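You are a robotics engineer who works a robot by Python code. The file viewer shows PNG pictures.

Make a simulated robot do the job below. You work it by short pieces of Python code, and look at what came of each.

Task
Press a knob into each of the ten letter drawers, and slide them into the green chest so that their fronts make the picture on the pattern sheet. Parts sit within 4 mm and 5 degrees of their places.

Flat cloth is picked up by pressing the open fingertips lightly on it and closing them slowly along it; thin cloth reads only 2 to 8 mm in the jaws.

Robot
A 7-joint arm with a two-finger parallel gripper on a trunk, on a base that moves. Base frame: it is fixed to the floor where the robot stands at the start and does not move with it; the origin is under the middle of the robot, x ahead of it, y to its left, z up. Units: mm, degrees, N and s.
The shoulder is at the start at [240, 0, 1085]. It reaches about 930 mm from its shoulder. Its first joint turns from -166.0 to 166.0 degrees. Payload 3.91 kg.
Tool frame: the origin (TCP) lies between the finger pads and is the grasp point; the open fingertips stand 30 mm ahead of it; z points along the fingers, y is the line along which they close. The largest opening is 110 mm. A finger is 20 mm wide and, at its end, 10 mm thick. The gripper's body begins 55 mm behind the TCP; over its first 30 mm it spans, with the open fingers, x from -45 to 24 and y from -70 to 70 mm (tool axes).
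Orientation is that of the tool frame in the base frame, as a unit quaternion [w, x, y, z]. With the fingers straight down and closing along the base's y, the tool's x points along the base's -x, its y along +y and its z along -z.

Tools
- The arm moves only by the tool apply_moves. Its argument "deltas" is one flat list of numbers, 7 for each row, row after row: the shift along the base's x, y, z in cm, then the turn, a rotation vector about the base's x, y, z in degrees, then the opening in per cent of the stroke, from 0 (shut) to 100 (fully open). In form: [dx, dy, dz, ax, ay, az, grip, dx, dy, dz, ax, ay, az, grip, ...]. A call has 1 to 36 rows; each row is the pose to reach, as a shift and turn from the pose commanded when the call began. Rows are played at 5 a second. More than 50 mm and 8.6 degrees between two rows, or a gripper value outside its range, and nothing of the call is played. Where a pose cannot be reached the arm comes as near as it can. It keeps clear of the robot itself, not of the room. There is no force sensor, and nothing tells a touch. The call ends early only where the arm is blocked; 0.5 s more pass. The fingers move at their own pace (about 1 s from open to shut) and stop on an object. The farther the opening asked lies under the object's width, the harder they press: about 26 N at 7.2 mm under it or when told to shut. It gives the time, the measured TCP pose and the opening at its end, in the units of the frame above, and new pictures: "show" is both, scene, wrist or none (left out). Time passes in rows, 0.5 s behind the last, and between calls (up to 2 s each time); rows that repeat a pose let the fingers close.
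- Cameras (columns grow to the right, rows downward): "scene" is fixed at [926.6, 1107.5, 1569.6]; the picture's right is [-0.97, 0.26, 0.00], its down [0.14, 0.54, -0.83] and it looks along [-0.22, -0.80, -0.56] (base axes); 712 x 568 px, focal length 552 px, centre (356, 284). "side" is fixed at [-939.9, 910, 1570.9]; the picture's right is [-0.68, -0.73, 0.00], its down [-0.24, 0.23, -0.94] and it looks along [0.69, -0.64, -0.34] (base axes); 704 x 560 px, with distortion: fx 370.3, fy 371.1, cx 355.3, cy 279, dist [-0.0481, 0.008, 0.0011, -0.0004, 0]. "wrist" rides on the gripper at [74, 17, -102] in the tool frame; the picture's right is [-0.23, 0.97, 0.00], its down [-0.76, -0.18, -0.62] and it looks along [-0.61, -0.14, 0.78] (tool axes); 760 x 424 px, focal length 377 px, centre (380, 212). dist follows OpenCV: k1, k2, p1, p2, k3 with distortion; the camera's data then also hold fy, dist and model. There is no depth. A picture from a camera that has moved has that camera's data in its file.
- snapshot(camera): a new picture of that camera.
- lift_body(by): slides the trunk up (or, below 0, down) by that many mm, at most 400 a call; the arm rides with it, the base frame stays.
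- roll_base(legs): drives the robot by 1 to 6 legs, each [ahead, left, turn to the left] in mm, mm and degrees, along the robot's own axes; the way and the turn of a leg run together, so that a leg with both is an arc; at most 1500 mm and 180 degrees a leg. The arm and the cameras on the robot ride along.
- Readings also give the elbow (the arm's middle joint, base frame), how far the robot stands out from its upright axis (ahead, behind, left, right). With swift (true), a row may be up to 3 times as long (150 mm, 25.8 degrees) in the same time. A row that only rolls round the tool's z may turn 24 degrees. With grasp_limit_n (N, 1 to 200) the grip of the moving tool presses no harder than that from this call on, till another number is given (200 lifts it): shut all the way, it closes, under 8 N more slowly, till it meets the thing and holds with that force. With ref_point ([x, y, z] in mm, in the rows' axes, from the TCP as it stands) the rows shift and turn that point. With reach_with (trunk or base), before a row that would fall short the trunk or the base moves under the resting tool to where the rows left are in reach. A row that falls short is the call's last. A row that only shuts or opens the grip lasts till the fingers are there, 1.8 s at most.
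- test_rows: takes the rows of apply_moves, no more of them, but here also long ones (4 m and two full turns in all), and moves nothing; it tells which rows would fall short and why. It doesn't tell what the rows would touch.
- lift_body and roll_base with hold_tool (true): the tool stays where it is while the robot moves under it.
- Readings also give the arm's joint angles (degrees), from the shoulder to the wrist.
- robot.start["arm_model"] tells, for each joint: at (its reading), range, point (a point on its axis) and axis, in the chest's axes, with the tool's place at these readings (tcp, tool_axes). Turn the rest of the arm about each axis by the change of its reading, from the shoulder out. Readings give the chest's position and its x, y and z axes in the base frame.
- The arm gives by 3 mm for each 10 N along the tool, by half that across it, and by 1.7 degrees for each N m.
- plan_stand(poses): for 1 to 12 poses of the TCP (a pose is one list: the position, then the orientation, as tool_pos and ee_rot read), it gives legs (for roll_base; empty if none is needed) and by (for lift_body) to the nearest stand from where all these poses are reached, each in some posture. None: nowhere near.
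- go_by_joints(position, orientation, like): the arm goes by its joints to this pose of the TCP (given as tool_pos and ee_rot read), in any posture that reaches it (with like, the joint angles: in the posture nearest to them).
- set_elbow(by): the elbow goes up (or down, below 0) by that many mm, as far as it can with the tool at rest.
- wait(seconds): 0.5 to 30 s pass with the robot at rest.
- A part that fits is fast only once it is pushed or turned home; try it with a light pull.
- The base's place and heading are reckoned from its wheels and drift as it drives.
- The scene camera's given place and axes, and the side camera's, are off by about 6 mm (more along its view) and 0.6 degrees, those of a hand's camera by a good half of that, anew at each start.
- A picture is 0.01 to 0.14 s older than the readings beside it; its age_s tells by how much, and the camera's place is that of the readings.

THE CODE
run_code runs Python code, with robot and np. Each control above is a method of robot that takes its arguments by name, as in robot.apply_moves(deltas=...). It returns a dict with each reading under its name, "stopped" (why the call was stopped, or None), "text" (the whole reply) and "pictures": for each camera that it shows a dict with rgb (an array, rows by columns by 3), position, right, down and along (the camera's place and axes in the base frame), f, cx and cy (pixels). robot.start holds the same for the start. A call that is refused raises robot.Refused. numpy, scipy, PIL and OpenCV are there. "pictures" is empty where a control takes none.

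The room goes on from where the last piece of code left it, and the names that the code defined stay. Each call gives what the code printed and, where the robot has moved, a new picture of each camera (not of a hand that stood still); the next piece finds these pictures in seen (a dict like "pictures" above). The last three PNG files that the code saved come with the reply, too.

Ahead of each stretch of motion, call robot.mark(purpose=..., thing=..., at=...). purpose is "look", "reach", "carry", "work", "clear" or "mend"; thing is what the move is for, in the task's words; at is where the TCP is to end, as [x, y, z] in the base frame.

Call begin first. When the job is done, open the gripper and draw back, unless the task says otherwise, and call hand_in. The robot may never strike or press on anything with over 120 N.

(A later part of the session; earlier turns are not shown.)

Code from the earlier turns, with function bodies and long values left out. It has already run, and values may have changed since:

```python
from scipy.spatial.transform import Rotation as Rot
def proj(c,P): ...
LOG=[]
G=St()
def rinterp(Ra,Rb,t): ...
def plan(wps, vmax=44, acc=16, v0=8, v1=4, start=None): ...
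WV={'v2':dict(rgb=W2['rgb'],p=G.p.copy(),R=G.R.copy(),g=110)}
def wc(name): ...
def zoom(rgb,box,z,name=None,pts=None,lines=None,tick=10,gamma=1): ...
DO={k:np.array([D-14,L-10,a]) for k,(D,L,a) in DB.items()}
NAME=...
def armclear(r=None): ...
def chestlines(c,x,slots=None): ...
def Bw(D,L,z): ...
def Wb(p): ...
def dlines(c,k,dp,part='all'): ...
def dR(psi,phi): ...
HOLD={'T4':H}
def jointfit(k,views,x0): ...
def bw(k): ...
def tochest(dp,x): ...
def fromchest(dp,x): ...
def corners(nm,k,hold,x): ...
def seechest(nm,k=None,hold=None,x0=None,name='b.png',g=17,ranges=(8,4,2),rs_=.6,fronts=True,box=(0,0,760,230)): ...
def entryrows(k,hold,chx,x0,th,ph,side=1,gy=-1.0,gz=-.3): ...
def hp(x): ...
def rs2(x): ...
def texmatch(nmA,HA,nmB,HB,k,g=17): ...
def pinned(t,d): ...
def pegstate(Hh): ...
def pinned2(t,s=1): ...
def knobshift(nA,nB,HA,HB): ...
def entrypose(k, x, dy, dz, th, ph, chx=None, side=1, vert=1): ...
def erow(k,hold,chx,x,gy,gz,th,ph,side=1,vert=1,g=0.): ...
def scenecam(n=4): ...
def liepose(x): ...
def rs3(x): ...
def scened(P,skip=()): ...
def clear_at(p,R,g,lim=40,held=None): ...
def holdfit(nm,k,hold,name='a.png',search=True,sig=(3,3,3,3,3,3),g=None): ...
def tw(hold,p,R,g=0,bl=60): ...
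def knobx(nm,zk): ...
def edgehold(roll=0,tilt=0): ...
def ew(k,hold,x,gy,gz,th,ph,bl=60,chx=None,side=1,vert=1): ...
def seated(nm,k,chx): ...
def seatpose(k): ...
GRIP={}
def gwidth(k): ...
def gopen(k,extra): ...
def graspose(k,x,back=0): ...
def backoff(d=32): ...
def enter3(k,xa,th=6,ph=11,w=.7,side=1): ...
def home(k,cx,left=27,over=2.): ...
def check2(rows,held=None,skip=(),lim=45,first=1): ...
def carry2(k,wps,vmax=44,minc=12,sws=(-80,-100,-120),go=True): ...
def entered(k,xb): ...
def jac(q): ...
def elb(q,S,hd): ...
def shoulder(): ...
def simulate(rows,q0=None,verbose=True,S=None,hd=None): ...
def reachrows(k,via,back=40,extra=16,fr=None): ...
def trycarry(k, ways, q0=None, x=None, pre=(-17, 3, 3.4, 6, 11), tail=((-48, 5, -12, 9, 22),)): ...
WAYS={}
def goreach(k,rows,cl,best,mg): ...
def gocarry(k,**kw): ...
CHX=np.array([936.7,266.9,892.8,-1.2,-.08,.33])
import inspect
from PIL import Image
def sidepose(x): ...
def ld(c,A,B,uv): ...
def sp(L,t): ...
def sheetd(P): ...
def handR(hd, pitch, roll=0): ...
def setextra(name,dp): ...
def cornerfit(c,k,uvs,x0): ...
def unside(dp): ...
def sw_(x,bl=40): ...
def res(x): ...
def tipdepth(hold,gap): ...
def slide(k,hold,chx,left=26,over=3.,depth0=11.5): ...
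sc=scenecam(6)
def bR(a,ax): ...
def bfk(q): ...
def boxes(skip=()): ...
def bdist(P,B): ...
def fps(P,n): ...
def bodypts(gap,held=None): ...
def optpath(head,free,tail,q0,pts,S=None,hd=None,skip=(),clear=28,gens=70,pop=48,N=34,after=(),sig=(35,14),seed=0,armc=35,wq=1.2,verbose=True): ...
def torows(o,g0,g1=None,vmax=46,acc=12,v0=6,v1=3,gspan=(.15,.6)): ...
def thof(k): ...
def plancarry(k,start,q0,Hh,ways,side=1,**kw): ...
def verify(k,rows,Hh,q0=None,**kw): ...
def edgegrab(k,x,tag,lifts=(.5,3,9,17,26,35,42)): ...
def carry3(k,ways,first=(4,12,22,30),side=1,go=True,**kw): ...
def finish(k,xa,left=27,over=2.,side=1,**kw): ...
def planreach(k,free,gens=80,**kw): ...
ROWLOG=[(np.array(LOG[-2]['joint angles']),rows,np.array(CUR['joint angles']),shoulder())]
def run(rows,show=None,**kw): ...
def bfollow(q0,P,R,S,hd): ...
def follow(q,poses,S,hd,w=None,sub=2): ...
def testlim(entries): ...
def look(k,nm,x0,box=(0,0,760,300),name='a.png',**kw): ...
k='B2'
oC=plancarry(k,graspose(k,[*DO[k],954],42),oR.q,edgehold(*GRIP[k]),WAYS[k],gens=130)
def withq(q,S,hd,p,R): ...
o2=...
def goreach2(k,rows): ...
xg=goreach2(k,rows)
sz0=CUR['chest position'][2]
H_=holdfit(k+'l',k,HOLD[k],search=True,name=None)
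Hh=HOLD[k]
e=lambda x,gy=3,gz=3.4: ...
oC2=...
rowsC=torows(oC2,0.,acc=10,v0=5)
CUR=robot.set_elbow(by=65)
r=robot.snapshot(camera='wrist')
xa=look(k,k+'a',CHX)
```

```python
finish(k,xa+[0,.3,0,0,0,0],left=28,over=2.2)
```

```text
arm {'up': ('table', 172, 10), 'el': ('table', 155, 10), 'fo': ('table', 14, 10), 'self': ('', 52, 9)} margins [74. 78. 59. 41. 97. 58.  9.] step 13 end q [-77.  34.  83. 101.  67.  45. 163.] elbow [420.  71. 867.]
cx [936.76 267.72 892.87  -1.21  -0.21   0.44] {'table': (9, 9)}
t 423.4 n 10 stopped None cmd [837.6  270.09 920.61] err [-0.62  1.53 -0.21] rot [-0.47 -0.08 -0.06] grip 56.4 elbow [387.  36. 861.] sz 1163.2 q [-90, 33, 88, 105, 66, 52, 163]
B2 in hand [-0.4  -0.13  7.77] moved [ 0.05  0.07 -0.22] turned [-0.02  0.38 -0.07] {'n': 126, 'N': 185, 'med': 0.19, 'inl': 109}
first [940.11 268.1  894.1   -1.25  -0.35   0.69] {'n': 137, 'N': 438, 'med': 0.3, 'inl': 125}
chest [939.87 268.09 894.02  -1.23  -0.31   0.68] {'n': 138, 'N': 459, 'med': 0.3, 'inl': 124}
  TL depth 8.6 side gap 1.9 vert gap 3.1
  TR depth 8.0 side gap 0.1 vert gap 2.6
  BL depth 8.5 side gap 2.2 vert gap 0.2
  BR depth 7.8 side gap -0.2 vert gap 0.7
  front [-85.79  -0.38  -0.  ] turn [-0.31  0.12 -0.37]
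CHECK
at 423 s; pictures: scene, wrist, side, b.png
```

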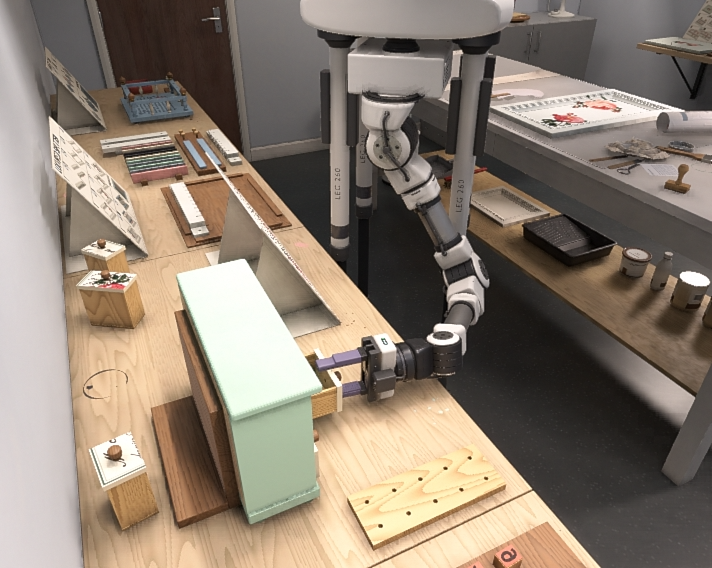

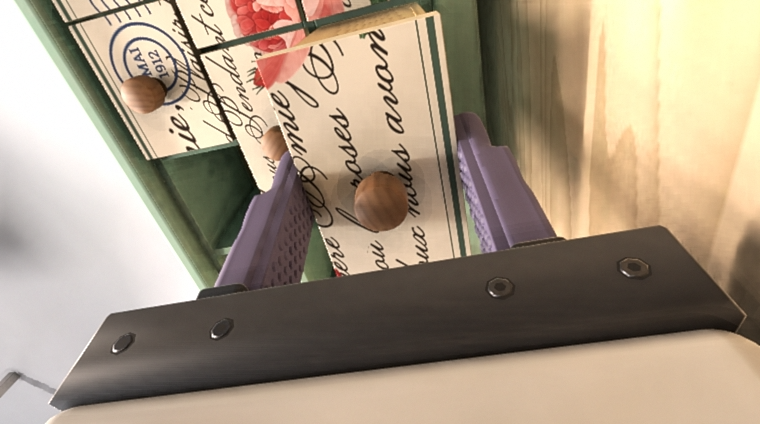

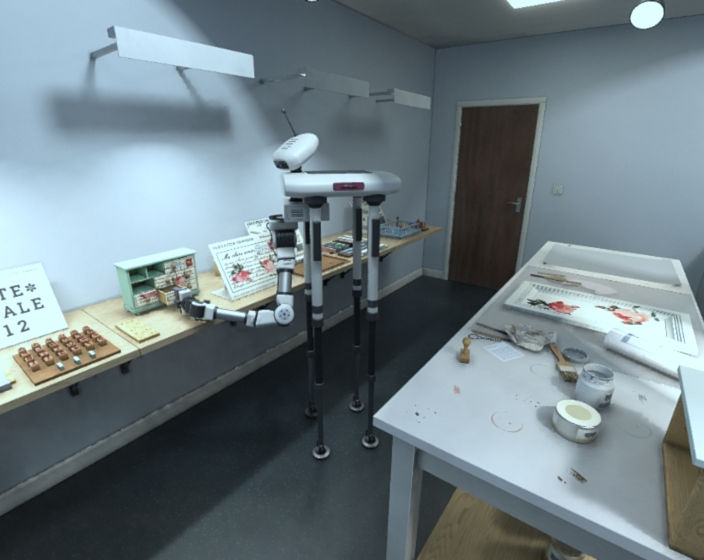

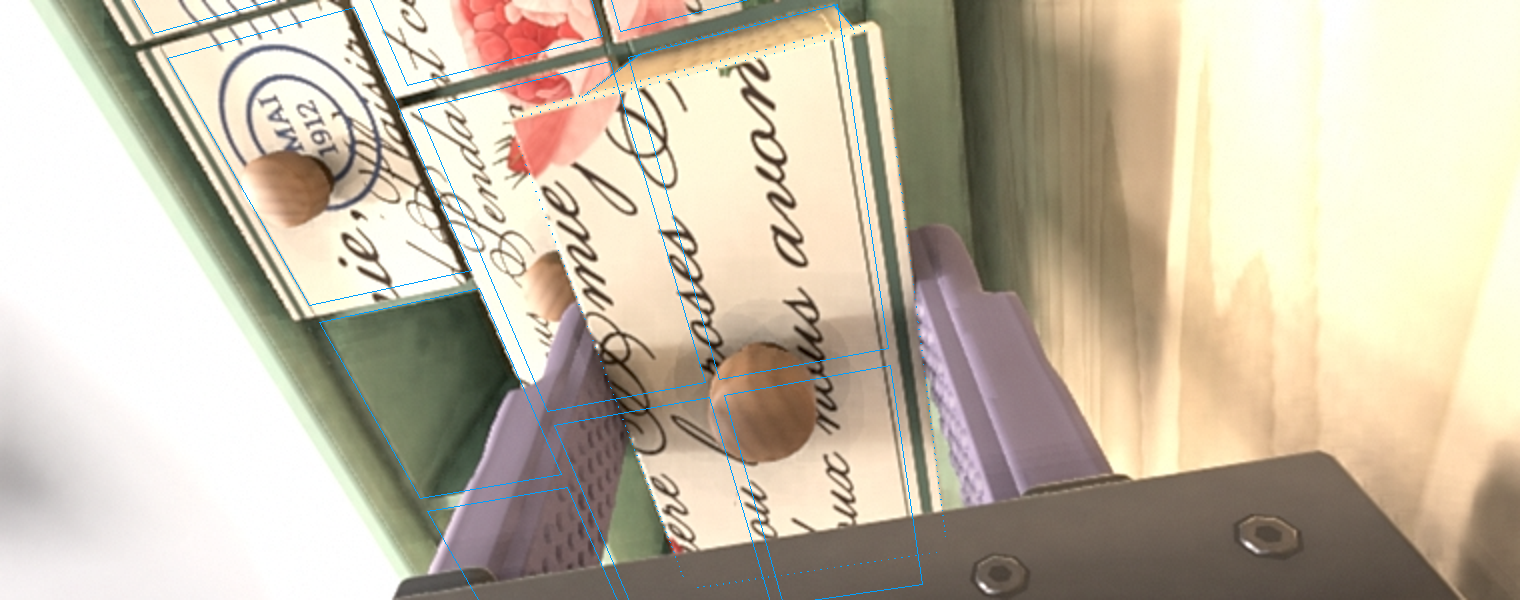

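```python
sc2=scenecam(6)
import cv2
def shiftof(A,B,box):
    f=lambda I:np.asarray(I,np.float32)[box[1]:box[3],box[0]:box[2]].mean(2)
    a_,b_=f(A),f(B); a_=(a_-a_.mean())/a_.std(); b_=(b_-b_.mean())/b_.std(); W_=np.eye(2,3,dtype=np.float32)
    cc,W_=cv2.findTransformECC(a_,b_,W_,cv2.MOTION_TRANSLATION,(3,100,1e-5),None,3); return W_[:,2].round(2),round(cc,3)
for nm,bx in(('slab far',(172,256,200,285)),('slab near',(222,400,262,428)),('plinth',(240,500,300,530)),('bookend',(150,480,235,530)),('tray',(345,450,510,550)),('sheet',(225,190,290,250))): print(nm,shiftof(sc['rgb'],sc2['rgb'],bx))
print(proj(sc2,[[1041,440,1085],[1044,440,1085]]))
zoom(sc2['rgb'],(270,310,400,440),8,'a.png',lines=dlines(sc2,k,(G.p+G.R@HOLD[k][0],G.R@HOLD[k][1])),tick=0)
```

```text
slab far (array([ 1.38, -0.37], dtype=float32), 0.919)
slab near (array([ 0., -0.], dtype=float32), 1.0)
plinth (array([-0.01, -0.  ], dtype=float32), 1.0)
bookend (array([-0., -0.], dtype=float32), 1.0)
tray (array([-0.,  0.], dtype=float32), 1.0)
sheet (array([0.01, 0.02], dtype=float32), 1.0)
[[230.04 419.3 ]
 [227.5  420.18]]
at 423 s; pictures: a.png
```

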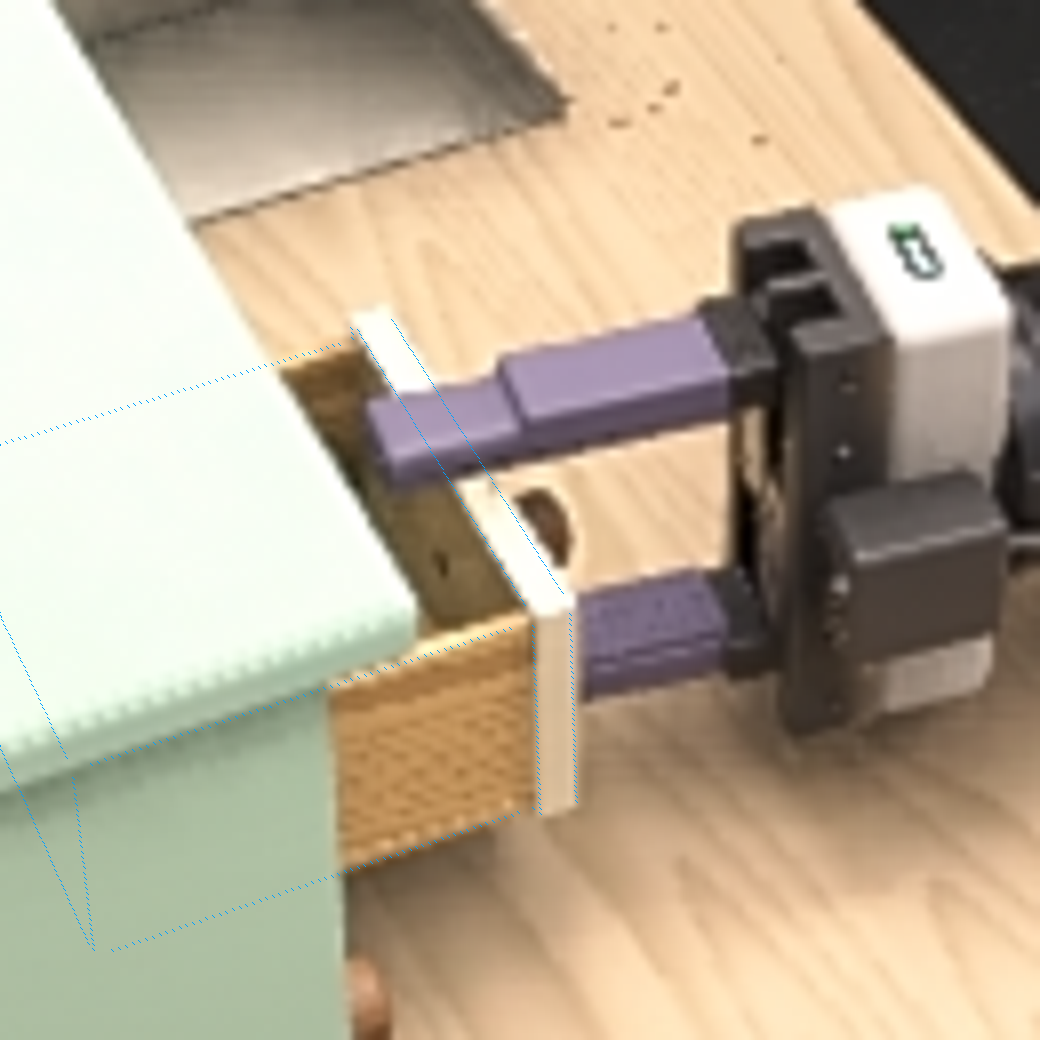

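```python
c2=np.r_[937.1,267.8,893.3,CHX[3:]]; home(k,c2,28,2.2)
```

```text
19 {'table': (9, 2), 'chest': (4, 7), 'in M2': (0, 17)}
t 428.7 n 19 stopped None cmd [900.28 268.87 921.47] err [-3.45  1.73  0.23] rot [-0.4   0.33 -0.04] grip 38.9 elbow [417.  73. 867.] sz 1163.6 q [-78, 34, 84, 102, 68, 45, 161]
first [939.3  267.8  893.3   -1.2   -0.08   0.33] {'n': 0, 'N': 75, 'med': nan, 'inl': 0}
chest [939.3  267.8  893.3   -1.2   -0.08   0.33] {'n': 0, 'N': 96, 'med': nan, 'inl': 0}
B2 off its seat [-0.06 -0.31 -1.14] turn [ 0.13 -0.01  0.32] {'n': 64, 'N': 120, 'med': 0.07, 'inl': 59} front in tool [-2.62  2.26 30.21]
at 429 s; pictures: scene, wrist, side, a.png
```

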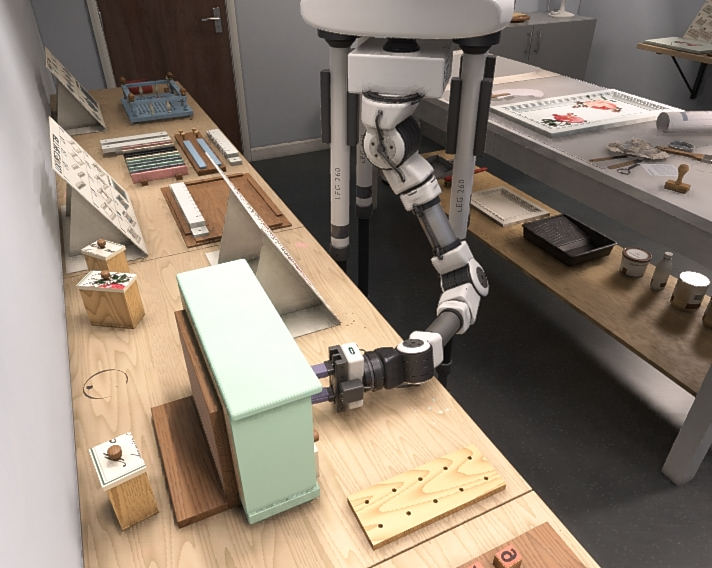

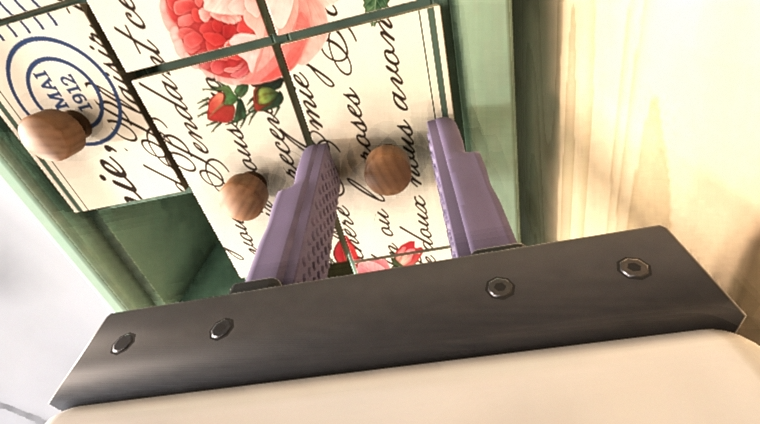

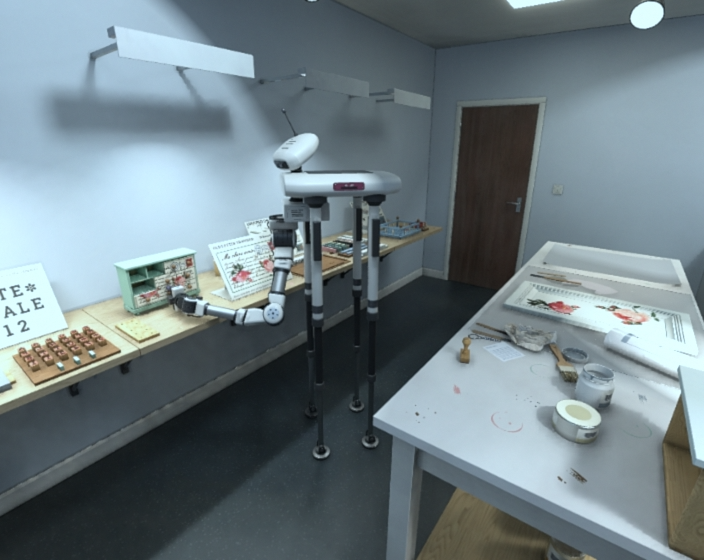

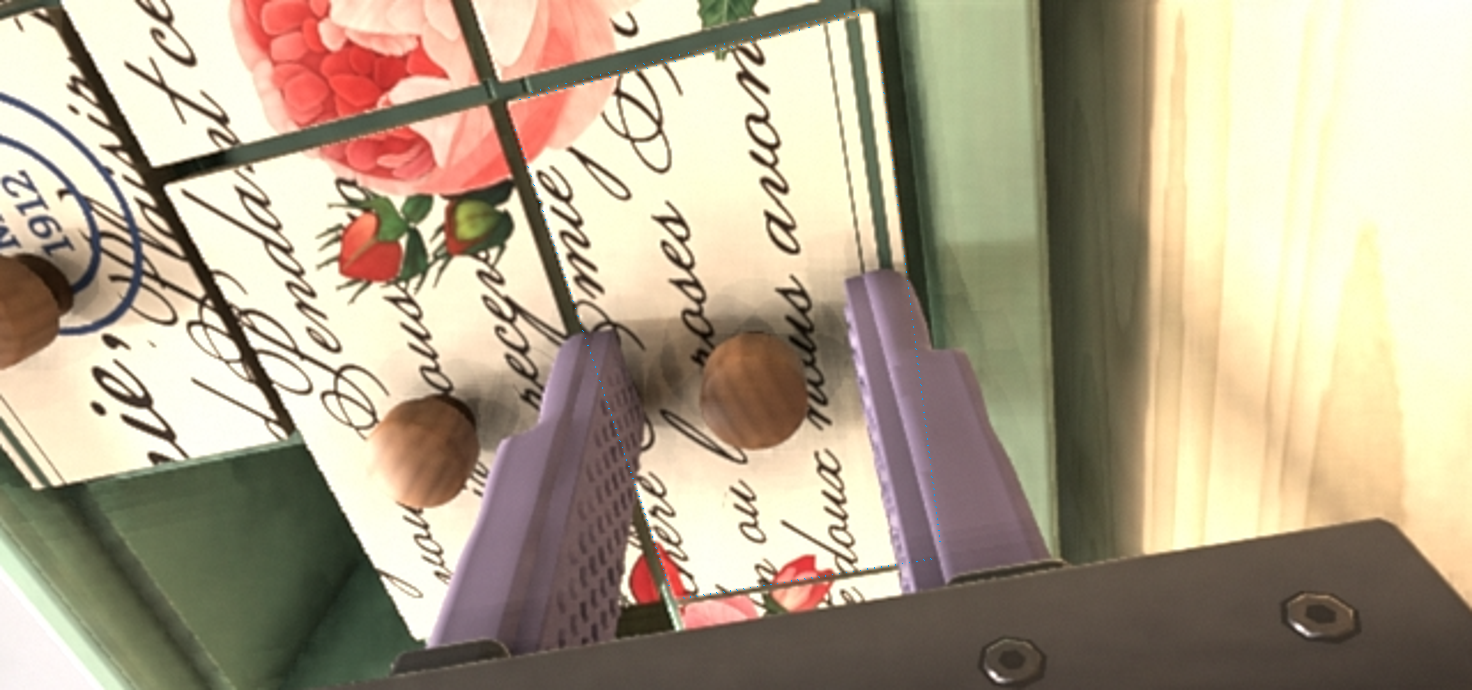

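```python
k='M1'; GRIP[k]=(0,0)
oR=planreach(k,[((810,255,1020),.05),((830,170,1230),.3),((1030,-50,1240),.75)],gens=120,armc=40); rows=torows(oR,G.g,gopen(k,16),acc=15,v0=7); print(len(rows),check2(rows,first=2)); simulate(rows+[graspose(k,[*DO[k],954])+(0,)])
WAYS[k]=[((1135,-155,1190),-115,82),((1020,20,1270),-75,55),((840,250,1240),-30,28),((750,375,1060),-8,14)]
oC=plancarry(k,graspose(k,[*DO[k],954],72),oR.q,edgehold(*GRIP[k]),WAYS[k],gens=130); rowsC=torows(oC,0.,acc=10,v0=5); verify(k,rowsC,edgehold(*GRIP[k]),oR.q)
print(np.array([r_[0] for r_ in rows[::2]]).round())
```

```text
{'len': 791, 'short': -0.7, 'arm': 17, 'self': 61, 'mg': array([80., 12., 47., 21., 84., 25., 10.]), 'qend': array([ 21., 100.,  98.,  68.,  78.,  86.,  86.]), 'qlast': array([ 21.,  97., 100.,  69.,  80.,  83.,  85.]), 'f': 1352}
22 {'table': (38, 2), 'chest': (29, 9), 'in M2': (10, 2), 'in B2': (12, 2), 'in T3': (23, 4), 'in T4': (41, 7), 'sheet': (30, 10), 'wall': (38, 20), 'M1': (19, 21)}
 arm {'up': ('sheet', 38, 22), 'el': ('sheet', 15, 22), 'fo': ('table', 16, 0), 'self': ('', 60, 2)} margins [80. 12. 48. 21. 84. 24. 10.] step 10 end q [21. 97. 99. 69. 80. 84. 85.] elbow [ 844.   28. 1201.]
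{'len': 819, 'short': 0.0, 'arm': 52, 'self': 73, 'mg': array([83., 19., 51., 38., 88., 26., 86.]), 'qend': array([-77.,  57.,  76.,  94.,  58.,  54.,  65.]), 'qlast': array([-64.,  48.,  74.,  90.,  59.,  38.,  71.]), 'f': 1137}
24 {'wall': (45, 1), 'sheet': (26, 12), 'chest': (16, 23), 'in T3': (44, 16), 'in M2': (19, 23), 'in B1': (19, 23), 'in B2': (29, 23)}
 arm {'up': ('sheet', 77, 0), 'el': ('sheet', 54, 0), 'fo': ('wall', 59, 0), 'self': ('', 70, 18)} margins [83. 19. 51. 38. 88. 26. 86.] step 9 end q [-77.  57.  76.  94.  58.  54.  65.] elbow [358. 151. 974.]
[[ 894.  269.  922.]
 [ 860.  258.  958.]
 [ 848.  227. 1039.]
 [ 861.  179. 1110.]
 [ 899.  117. 1159.]
 [ 951.   49. 1175.]
 [1007.  -18. 1167.]
 [1064.  -80. 1143.]
 [1116. -138. 1103.]
 [1144. -168. 1042.]
 [1145. -170. 1006.]]
at 429 s; pictures: none, as the robot has not moved
```

```python
def planreach(k,free,gens=80,back=44,**kw):
    ph_,Rg=graspose(k,[*DO[k],954],40); bo=backoff(back)
    free=[(np.array(p_,float),rinterp(G.R,Rg,f_) if np.isscalar(f_) else f_) for p_,f_ in free]
    return optpath([(G.p,G.R),(G.p+(bo[0]-G.p)*.6,G.R),bo[:2]],free,[(ph_+[0,0,90],Rg),(ph_+[0,0,30],Rg),(ph_,Rg)],np.array(CUR['joint angles']),bodypts(gopen(k,16)*1.1),after=[graspose(k,[*DO[k],954])],gens=gens,**kw)
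outs=[]
for sd_,fr in enumerate(([((830,260,1050),handR(0,0,-90)),((900,220,1180),handR(-10,10,-90)),((1100,20,1160),handR(-30,40,-80))],[((820,240,1030),handR(-10,15,-80)),((850,170,1200),handR(-45,25,-70)),((1050,-80,1200),handR(-60,50,-60))],[((820,260,1030),handR(10,15,-90)),((900,200,1200),handR(25,30,-110)),((1080,-20,1190),handR(20,55,-130))])):
    o=planreach(k,fr,gens=110,armc=45,seed=sd_); outs.append(o)
```

```text
{'len': 794, 'short': -0.2, 'arm': 17, 'self': 57, 'mg': array([78., 12., 47., 21., 84., 24., 10.]), 'qend': array([ 21., 100.,  98.,  68.,  77.,  86.,  86.]), 'qlast': array([ 21.,  97., 100.,  69.,  80.,  83.,  85.]), 'f': 1382}
{'len': 795, 'short': -0.2, 'arm': 17, 'self': 58, 'mg': array([79., 12., 47., 21., 84., 25., 10.]), 'qend': array([ 21., 100.,  98.,  68.,  78.,  86.,  86.]), 'qlast': array([ 21.,  97., 100.,  69.,  80.,  83.,  85.]), 'f': 1382}
{'len': 793, 'short': -0.2, 'arm': 17, 'self': 57, 'mg': array([78., 12., 47., 21., 84., 24., 10.]), 'qend': array([ 21., 100.,  98.,  68.,  78.,  86.,  86.]), 'qlast': array([ 21.,  97., 100.,  69.,  80.,  83.,  85.]), 'f': 1383}
at 429 s; pictures: none, as the robot has not moved
```

```python
SRC=inspect.getsource(optpath).replace("8*h2(armc-ad).max(1)","8*h2(np.minimum(armc,ad[:,:1]+3*np.arange(ad.shape[1]))-ad).max(1)").replace("arm=round(float(ad.min()))","arm=round(float(ad[:,8:].min()))")
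exec(SRC)
oR=planreach(k,outs[0].ctrl,gens=130,armc=42,seed=1); rows=torows(oR,G.g,gopen(k,16),acc=15,v0=7,gspan=(.25,.7)); print(len(rows),check2(rows,first=2)); simulate(rows+[graspose(k,[*DO[k],954])+(0,)])
print(np.array([np.r_[r_[0],r_[1][:,2]*100] for r_ in rows[::2]]).round())
```

```text
{'len': 800, 'short': -0.3, 'arm': 37, 'self': 61, 'mg': array([80., 13., 41., 32., 90., 29., 10.]), 'qend': array([ 21., 104., 104.,  68.,  72.,  83.,  87.]), 'qlast': array([ 22., 101., 106.,  69.,  74.,  80.,  86.]), 'f': 1265}
22 {'table': (33, 2), 'chest': (33, 5), 'in M2': (13, 2), 'in B2': (14, 2), 'in T3': (24, 4), 'in T4': (43, 7), 'sheet': (33, 9), 'wall': (38, 20), 'M1': (19, 21)}
 arm {'up': ('sheet', 58, 22), 'el': ('sheet', 35, 22), 'fo': ('table', 16, 0), 'self': ('', 61, 2)} margins [80. 13. 41. 32. 90. 29. 10.] step 10 end q [ 22. 101. 106.  69.  74.  80.  86.] elbow [ 844.   22. 1222.]
[[ 894.  269.  921.   99.  -13.    1.]
 [ 856.  260.  953.   98.  -20.   -5.]
 [ 847.  230. 1036.   90.  -37.  -22.]
 [ 861.  185. 1111.   76.  -51.  -40.]
 [ 898.  126. 1164.   57.  -58.  -58.]
 [ 952.   58. 1178.   37.  -59.  -72.]
 [1010.   -8. 1165.   23.  -52.  -82.]
 [1066.  -73. 1141.   12.  -37.  -92.]
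 [1117. -134. 1103.    4.  -15.  -99.]
 [1144. -168. 1042.    0.   -1. -100.]
 [1145. -170. 1006.    0.   -0. -100.]]
at 429 s; pictures: none, as the robot has not moved
```

```python
xg=goreach2(k,rows); testlim(ROWLOG[-1:])
pg,Rg=graspose(k,xg); simulate(plan([(pg,Rg,G.g)]));
```

```text
arm {'up': ('sheet', 78, 21), 'el': ('sheet', 55, 21), 'fo': ('table', 16, 0), 'self': ('', 61, 2)} margins [80. 13. 43. 32. 92. 29. 10.] step 10 end q [ 21. 104. 104.  68.  72.  83.  87.] elbow [ 840.   21. 1242.]
22 {'table': (33, 2), 'chest': (33, 5), 'in M2': (13, 2), 'in B2': (14, 2), 'in T3': (24, 4), 'in T4': (43, 7), 'sheet': (33, 9), 'wall': (38, 20), 'M1': (19, 21)}
t 433.6 n 22 stopped None cmd [1145.25 -169.66 1003.  ] err [-3.29 -0.53 -0.3 ] rot [-0.06 -0.15  0.22] grip 110.1 elbow [ 835.   26. 1245.] sz 1164.0 q [21, 104, 104, 70, 72, 83, 86]
({'upper': ('sheet', 82), 'elbow': ('sheet', 55), 'fore': ('wall', 59)}, 'swivel', -71, 'dist', 632, array([ 513., -115., 1164.]))
M1 seen [1147.33 -168.46 -124.7   953.89] tilt [0.18 0.07] {'n': 199, 'N': 222, 'med': 0.11, 'inl': 193}
    [ 1. -0.  0. -1. -0.  0.  1.]
 arm {'up': ('sheet', 57, 3), 'el': ('sheet', 34, 3), 'fo': ('sheet', 48, 3), 'self': ('', 172, 0)} margins [142.  21.  41.  66.  90.  33.  85.] step 1 end q [ 22. 101. 106.  68.  74.  80.  87.] elbow [ 844.   21. 1221.]
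at 434 s; pictures: scene, wrist, side, a.png
```

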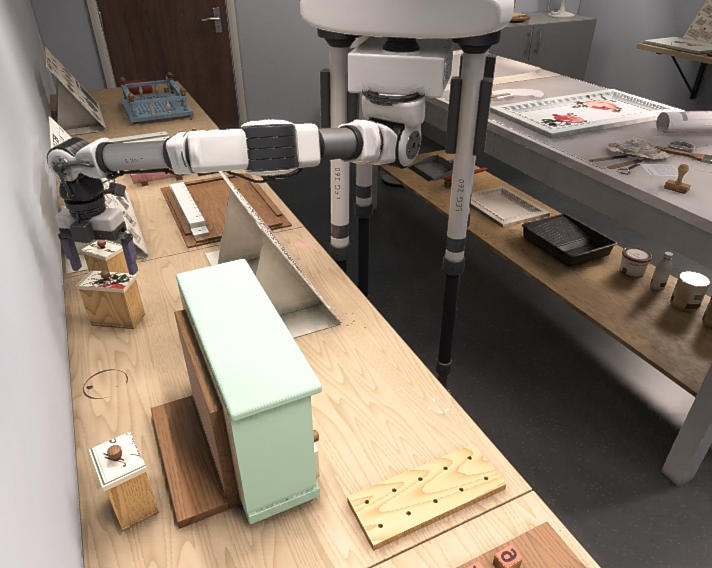

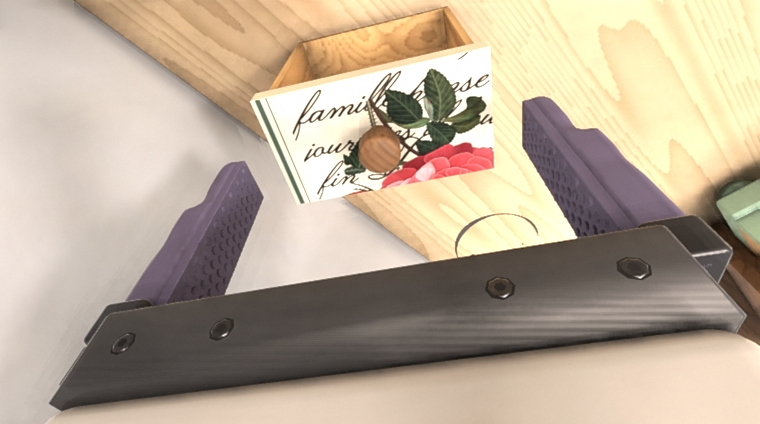

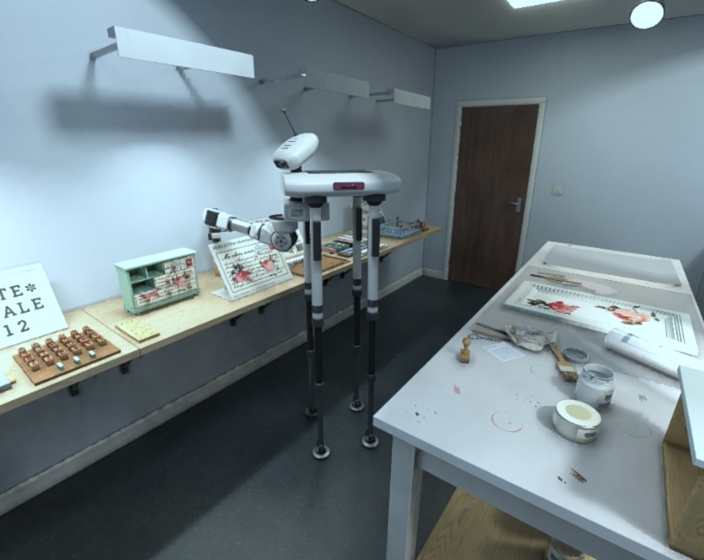

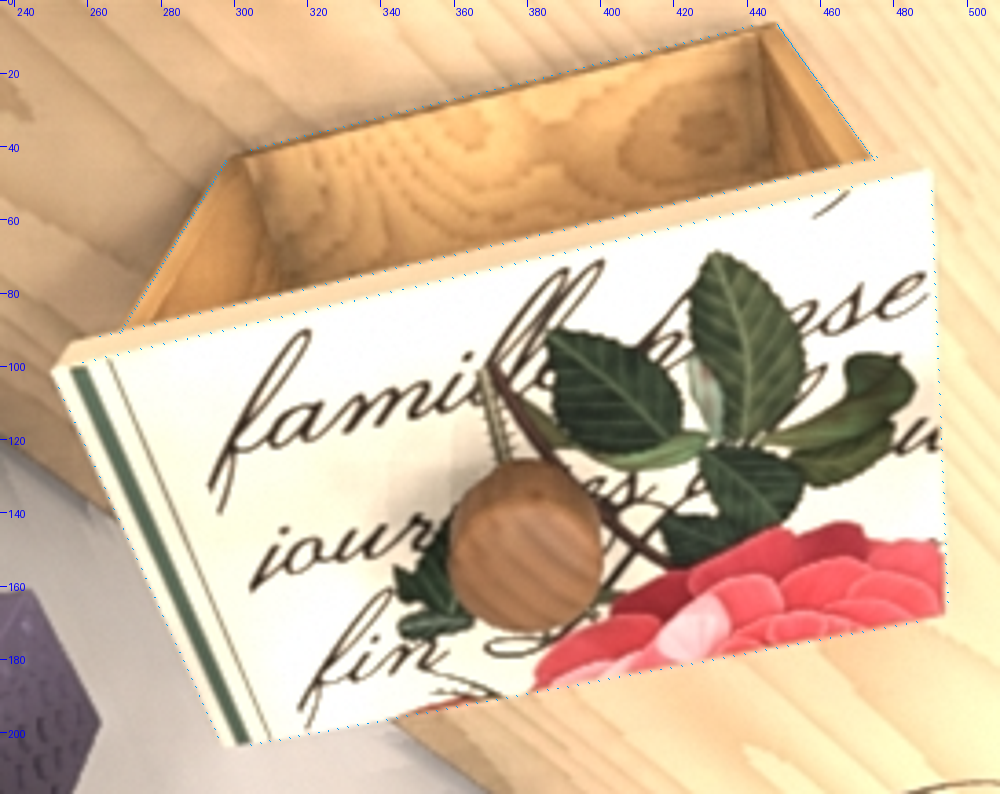

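```python
xg2=np.array(xg); xg2[:2]=.7*xg2[:2]+.3*np.array(DO[k][:2]); edgegrab(k,xg2,k+'g');
```

```text
t 437.3 n 14 stopped None cmd [1146.7  -168.82 1004.95] err [-0.22  1.04 -1.25] rot [-0.06 -0.15  0.33] grip 100.5 elbow [ 843.   22. 1241.] sz 1163.9 q [21, 104, 103, 68, 72, 83, 87]
M1 in hand [-0.13 -0.    9.67] moved [-0.13 -0.    0.67] turned [-0.11  0.14  0.03] {'n': 179, 'N': 224, 'med': 0.1, 'inl': 165}
at 437 s; pictures: scene, wrist, side, c.png
```

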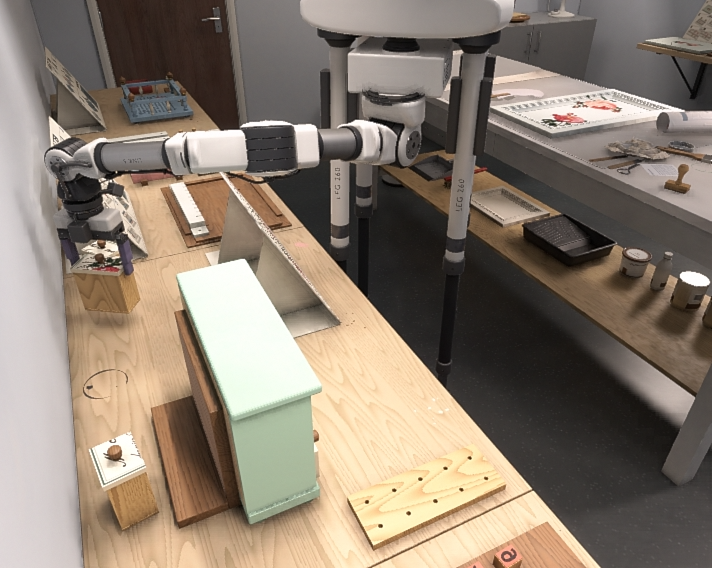

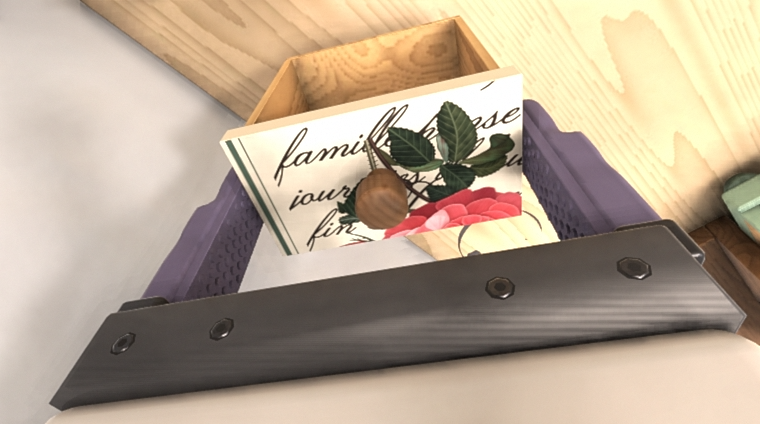

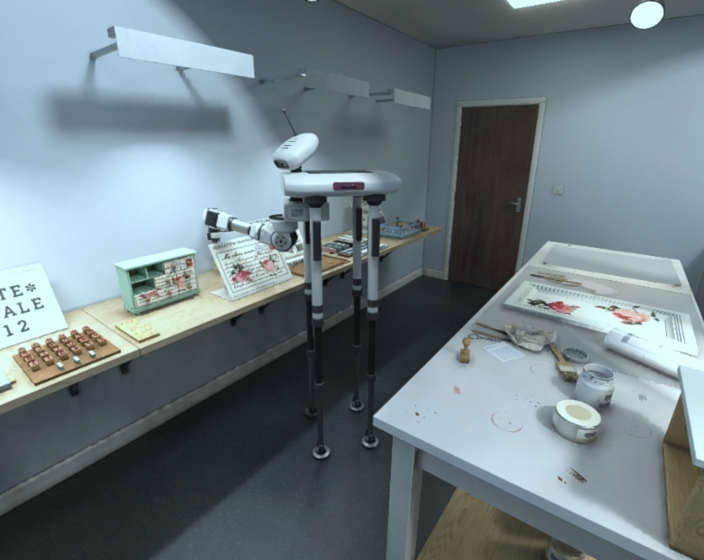

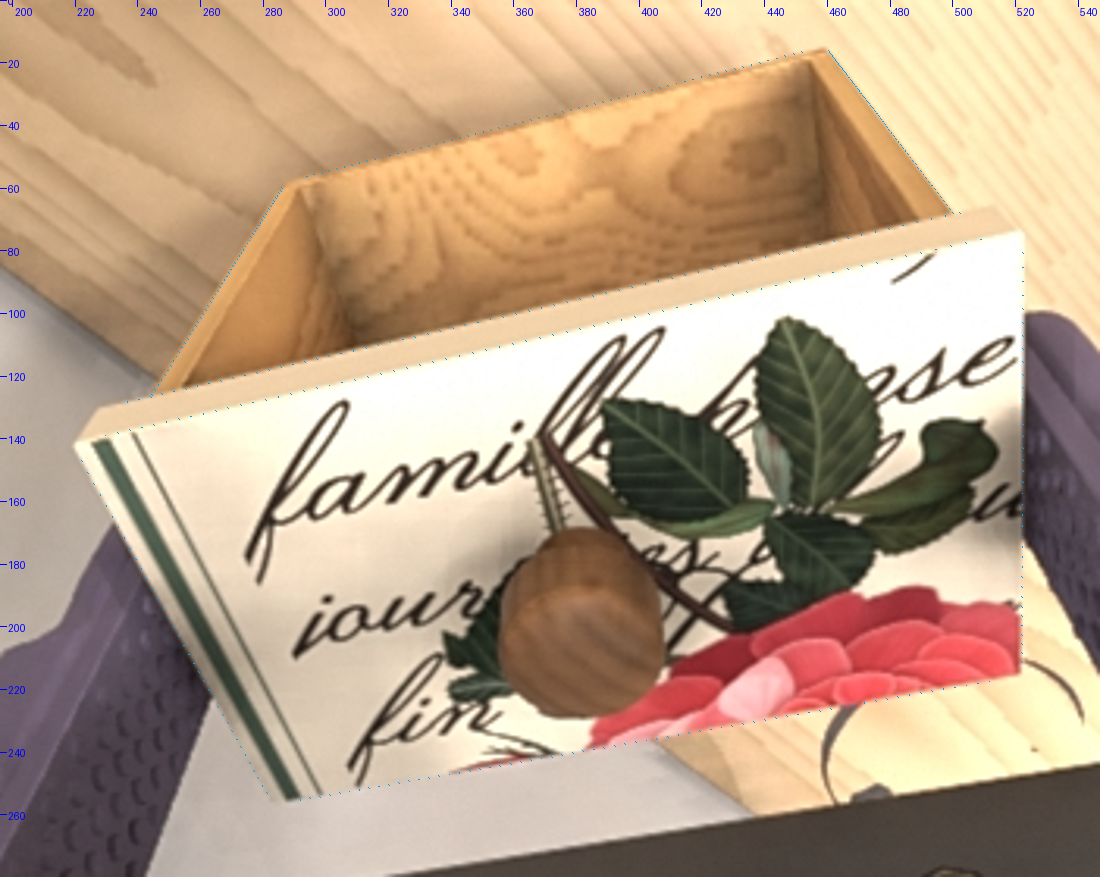

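```python
xa=carry3(k,oC.ctrl,first=(),gens=80,sig=(18,7),clear=30); testlim(ROWLOG[-1:])
```

```text
{'len': 837, 'short': 0.2, 'arm': 82, 'self': 68, 'mg': array([81., 16., 44., 38., 92., 31., 84.]), 'qend': array([-79.,  64.,  84.,  94.,  48.,  48.,  70.]), 'qlast': array([-66.,  54.,  81.,  90.,  49.,  33.,  76.]), 'f': 1167}
24 {'wall': (43, 1), 'sheet': (28, 12), 'chest': (16, 23), 'in M2': (19, 23), 'in B1': (19, 23), 'in B2': (29, 23)}
 arm {'up': ('sheet', 80, 0), 'el': ('sheet', 57, 0), 'fo': ('wall', 57, 0), 'self': ('', 66, 18)} margins [81. 16. 44. 38. 92. 31. 84.] step 9 end q [-79.  64.  83.  94.  48.  48.  70.] elbow [ 339.  162. 1010.]
t 442.4 n 24 stopped None cmd [ 802.64  382.76 1001.69] err [-1.24  0.   -2.79] rot [-0.21  0.05  0.04] grip 100.5 elbow [ 342.  162. 1010.] sz 1163.5 q [-79, 64, 84, 94, 47, 48, 70]
({'upper': ('sheet', 270), 'elbow': ('table', 269), 'fore': ('table', 146)}, 'swivel', -113, 'dist', 544, array([ 515., -115., 1163.]))
M1 in hand [0.17 0.12 9.52] moved [ 0.3   0.12 -0.15] turned [-0.04 -0.09 -0.03] {'n': 155, 'N': 224, 'med': 0.17, 'inl': 147}
first [937.23 268.35 893.13  -0.59  -0.44   0.35] {'n': 108, 'N': 458, 'med': 0.21, 'inl': 92}
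chest [937.15 268.42 893.19  -0.58  -0.43   0.38] {'n': 105, 'N': 489, 'med': 0.21, 'inl': 91}
  TL depth -15.2 side gap 4.4 vert gap 3.7
  TR depth -26.3 side gap -1.8 vert gap 3.5
  BL depth -25.4 side gap 3.4 vert gap 0.7
  BR depth -36.4 side gap -0.7 vert gap 0.9
  front [-116.96    9.11   19.88] turn [ 0.53 11.42 -6.64]
    [ 0. -1. -1. -0.  1.  1. -0.]
at 442 s; pictures: scene, wrist, side, a.png, b.png
```

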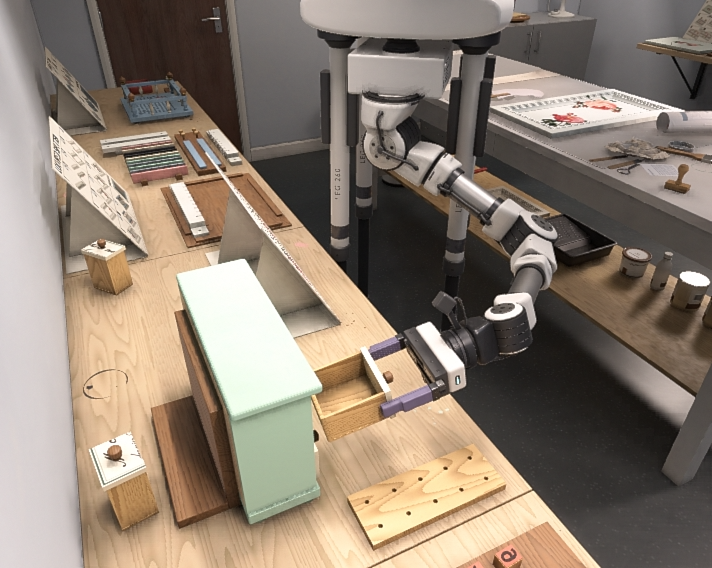

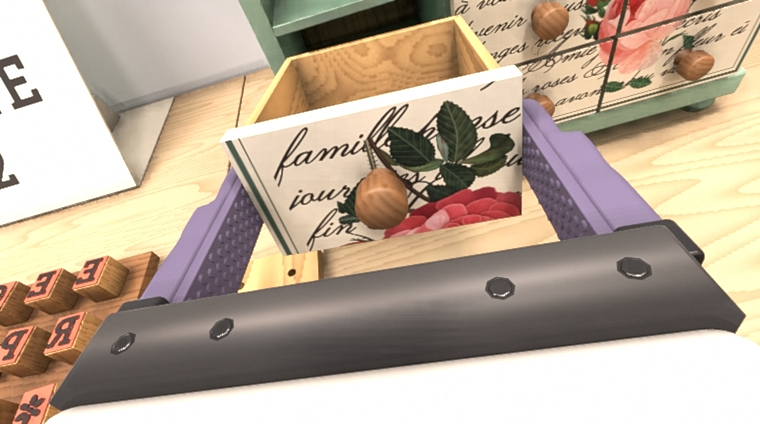

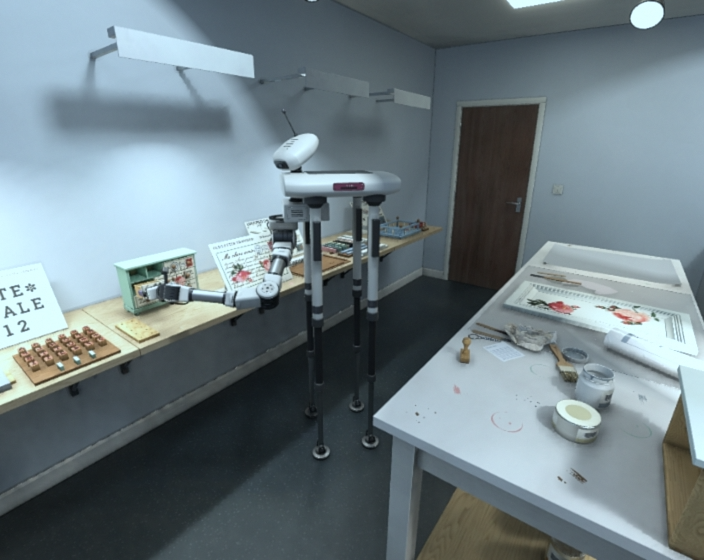

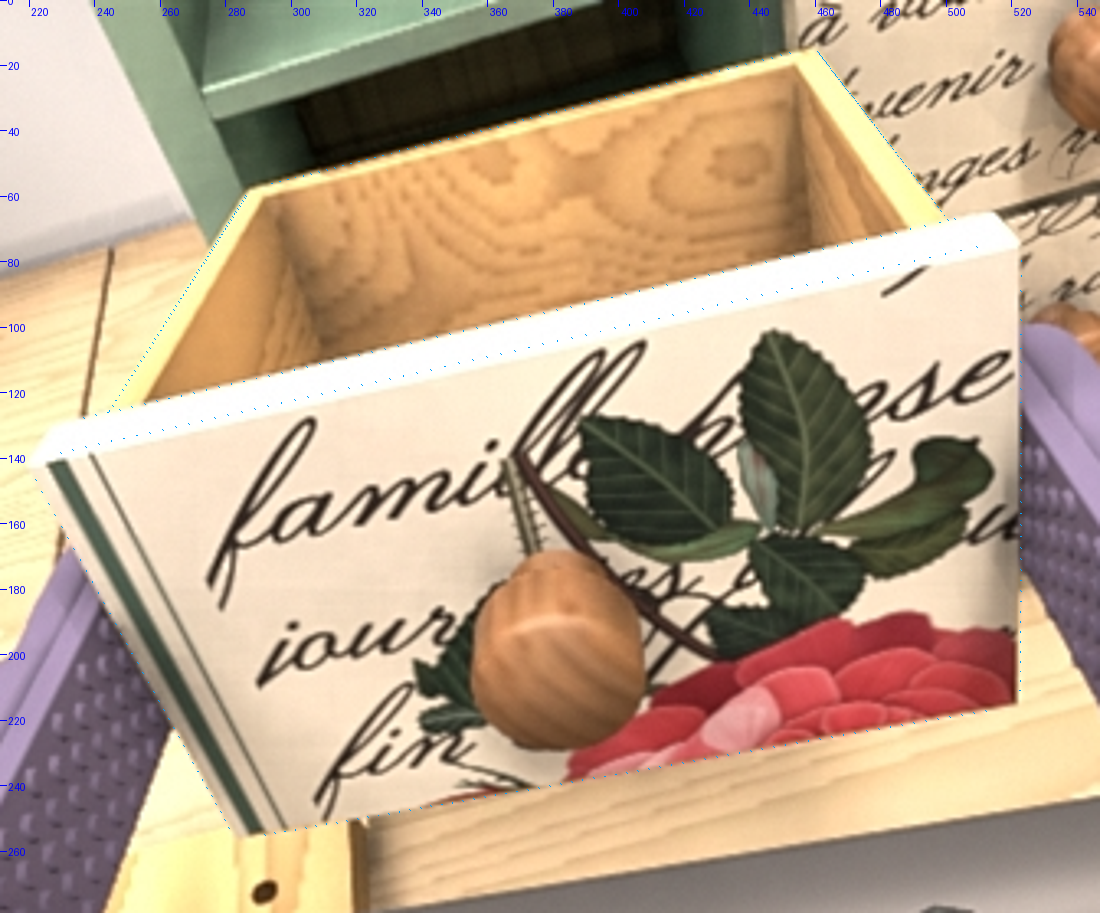

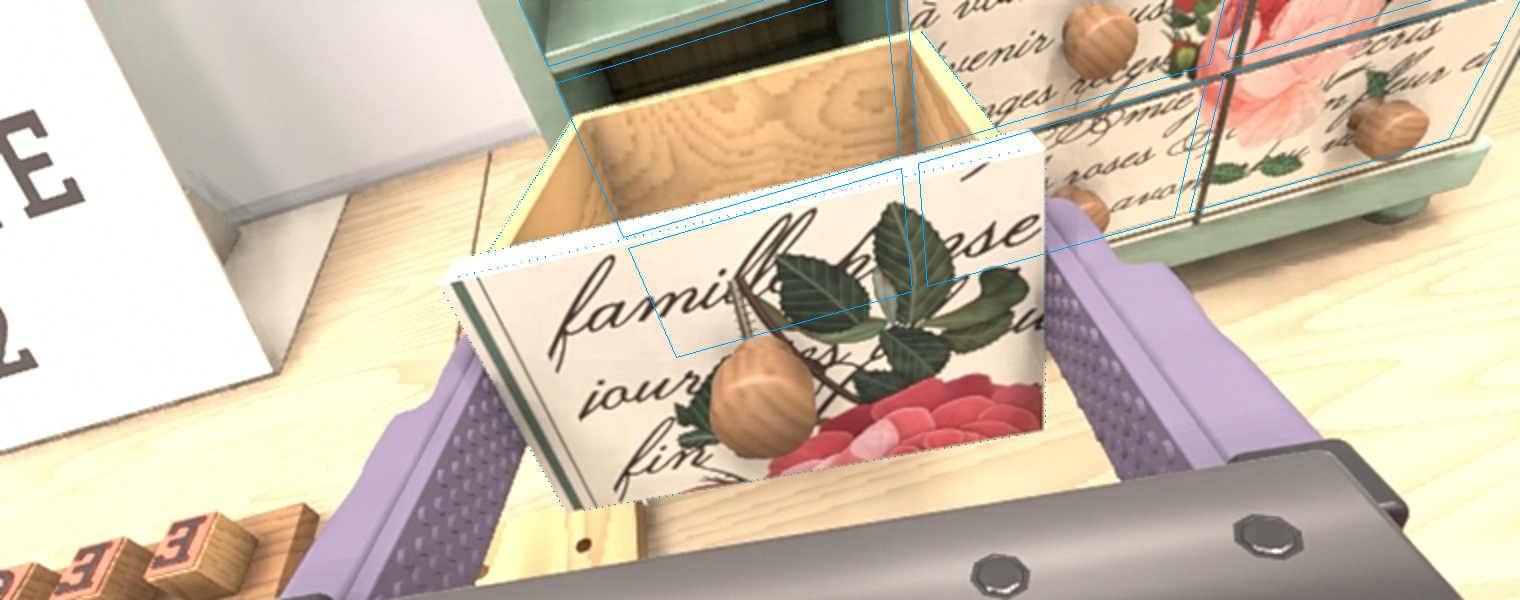

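```python
x2=seechest(k+'a',k,HOLD[k],x0=CHX+[1,1,2,0,0,0],g=100,ranges=(2.5,2,1.5),fronts=2,name=None,rs_=.15); corners(k+'a',k,HOLD[k],x2)
c=wc(k+'a'); a_=zoom(c['rgb'],(240,0,480,75),6,lines=chestlines(c,xa),tick=0,gamma=.8); b_=zoom(c['rgb'],(240,0,480,75),6,lines=chestlines(c,x2),tick=0,gamma=.8)
im=Image.new('RGB',(a_.width,a_.height*2)); im.paste(a_,(0,0)); im.paste(b_,(0,a_.height)); im.save('a.png')
```

```text
first [937.27 268.21 895.57  -0.82  -0.12   0.22] {'n': 144, 'N': 457, 'med': 0.16, 'inl': 133}
chest [937.27 268.19 895.52  -0.88  -0.07   0.19] {'n': 163, 'N': 492, 'med': 0.17, 'inl': 150}
  TL depth -16.8 side gap 4.7 vert gap 5.6
  TR depth -27.4 side gap -2.1 vert gap 5.8
  BL depth -26.7 side gap 3.5 vert gap -1.3
  BR depth -37.2 side gap -0.9 vert gap -1.5
  front [-118.32    8.32   17.16] turn [ 0.72 11.08 -6.33]
at 442 s; pictures: a.png
```

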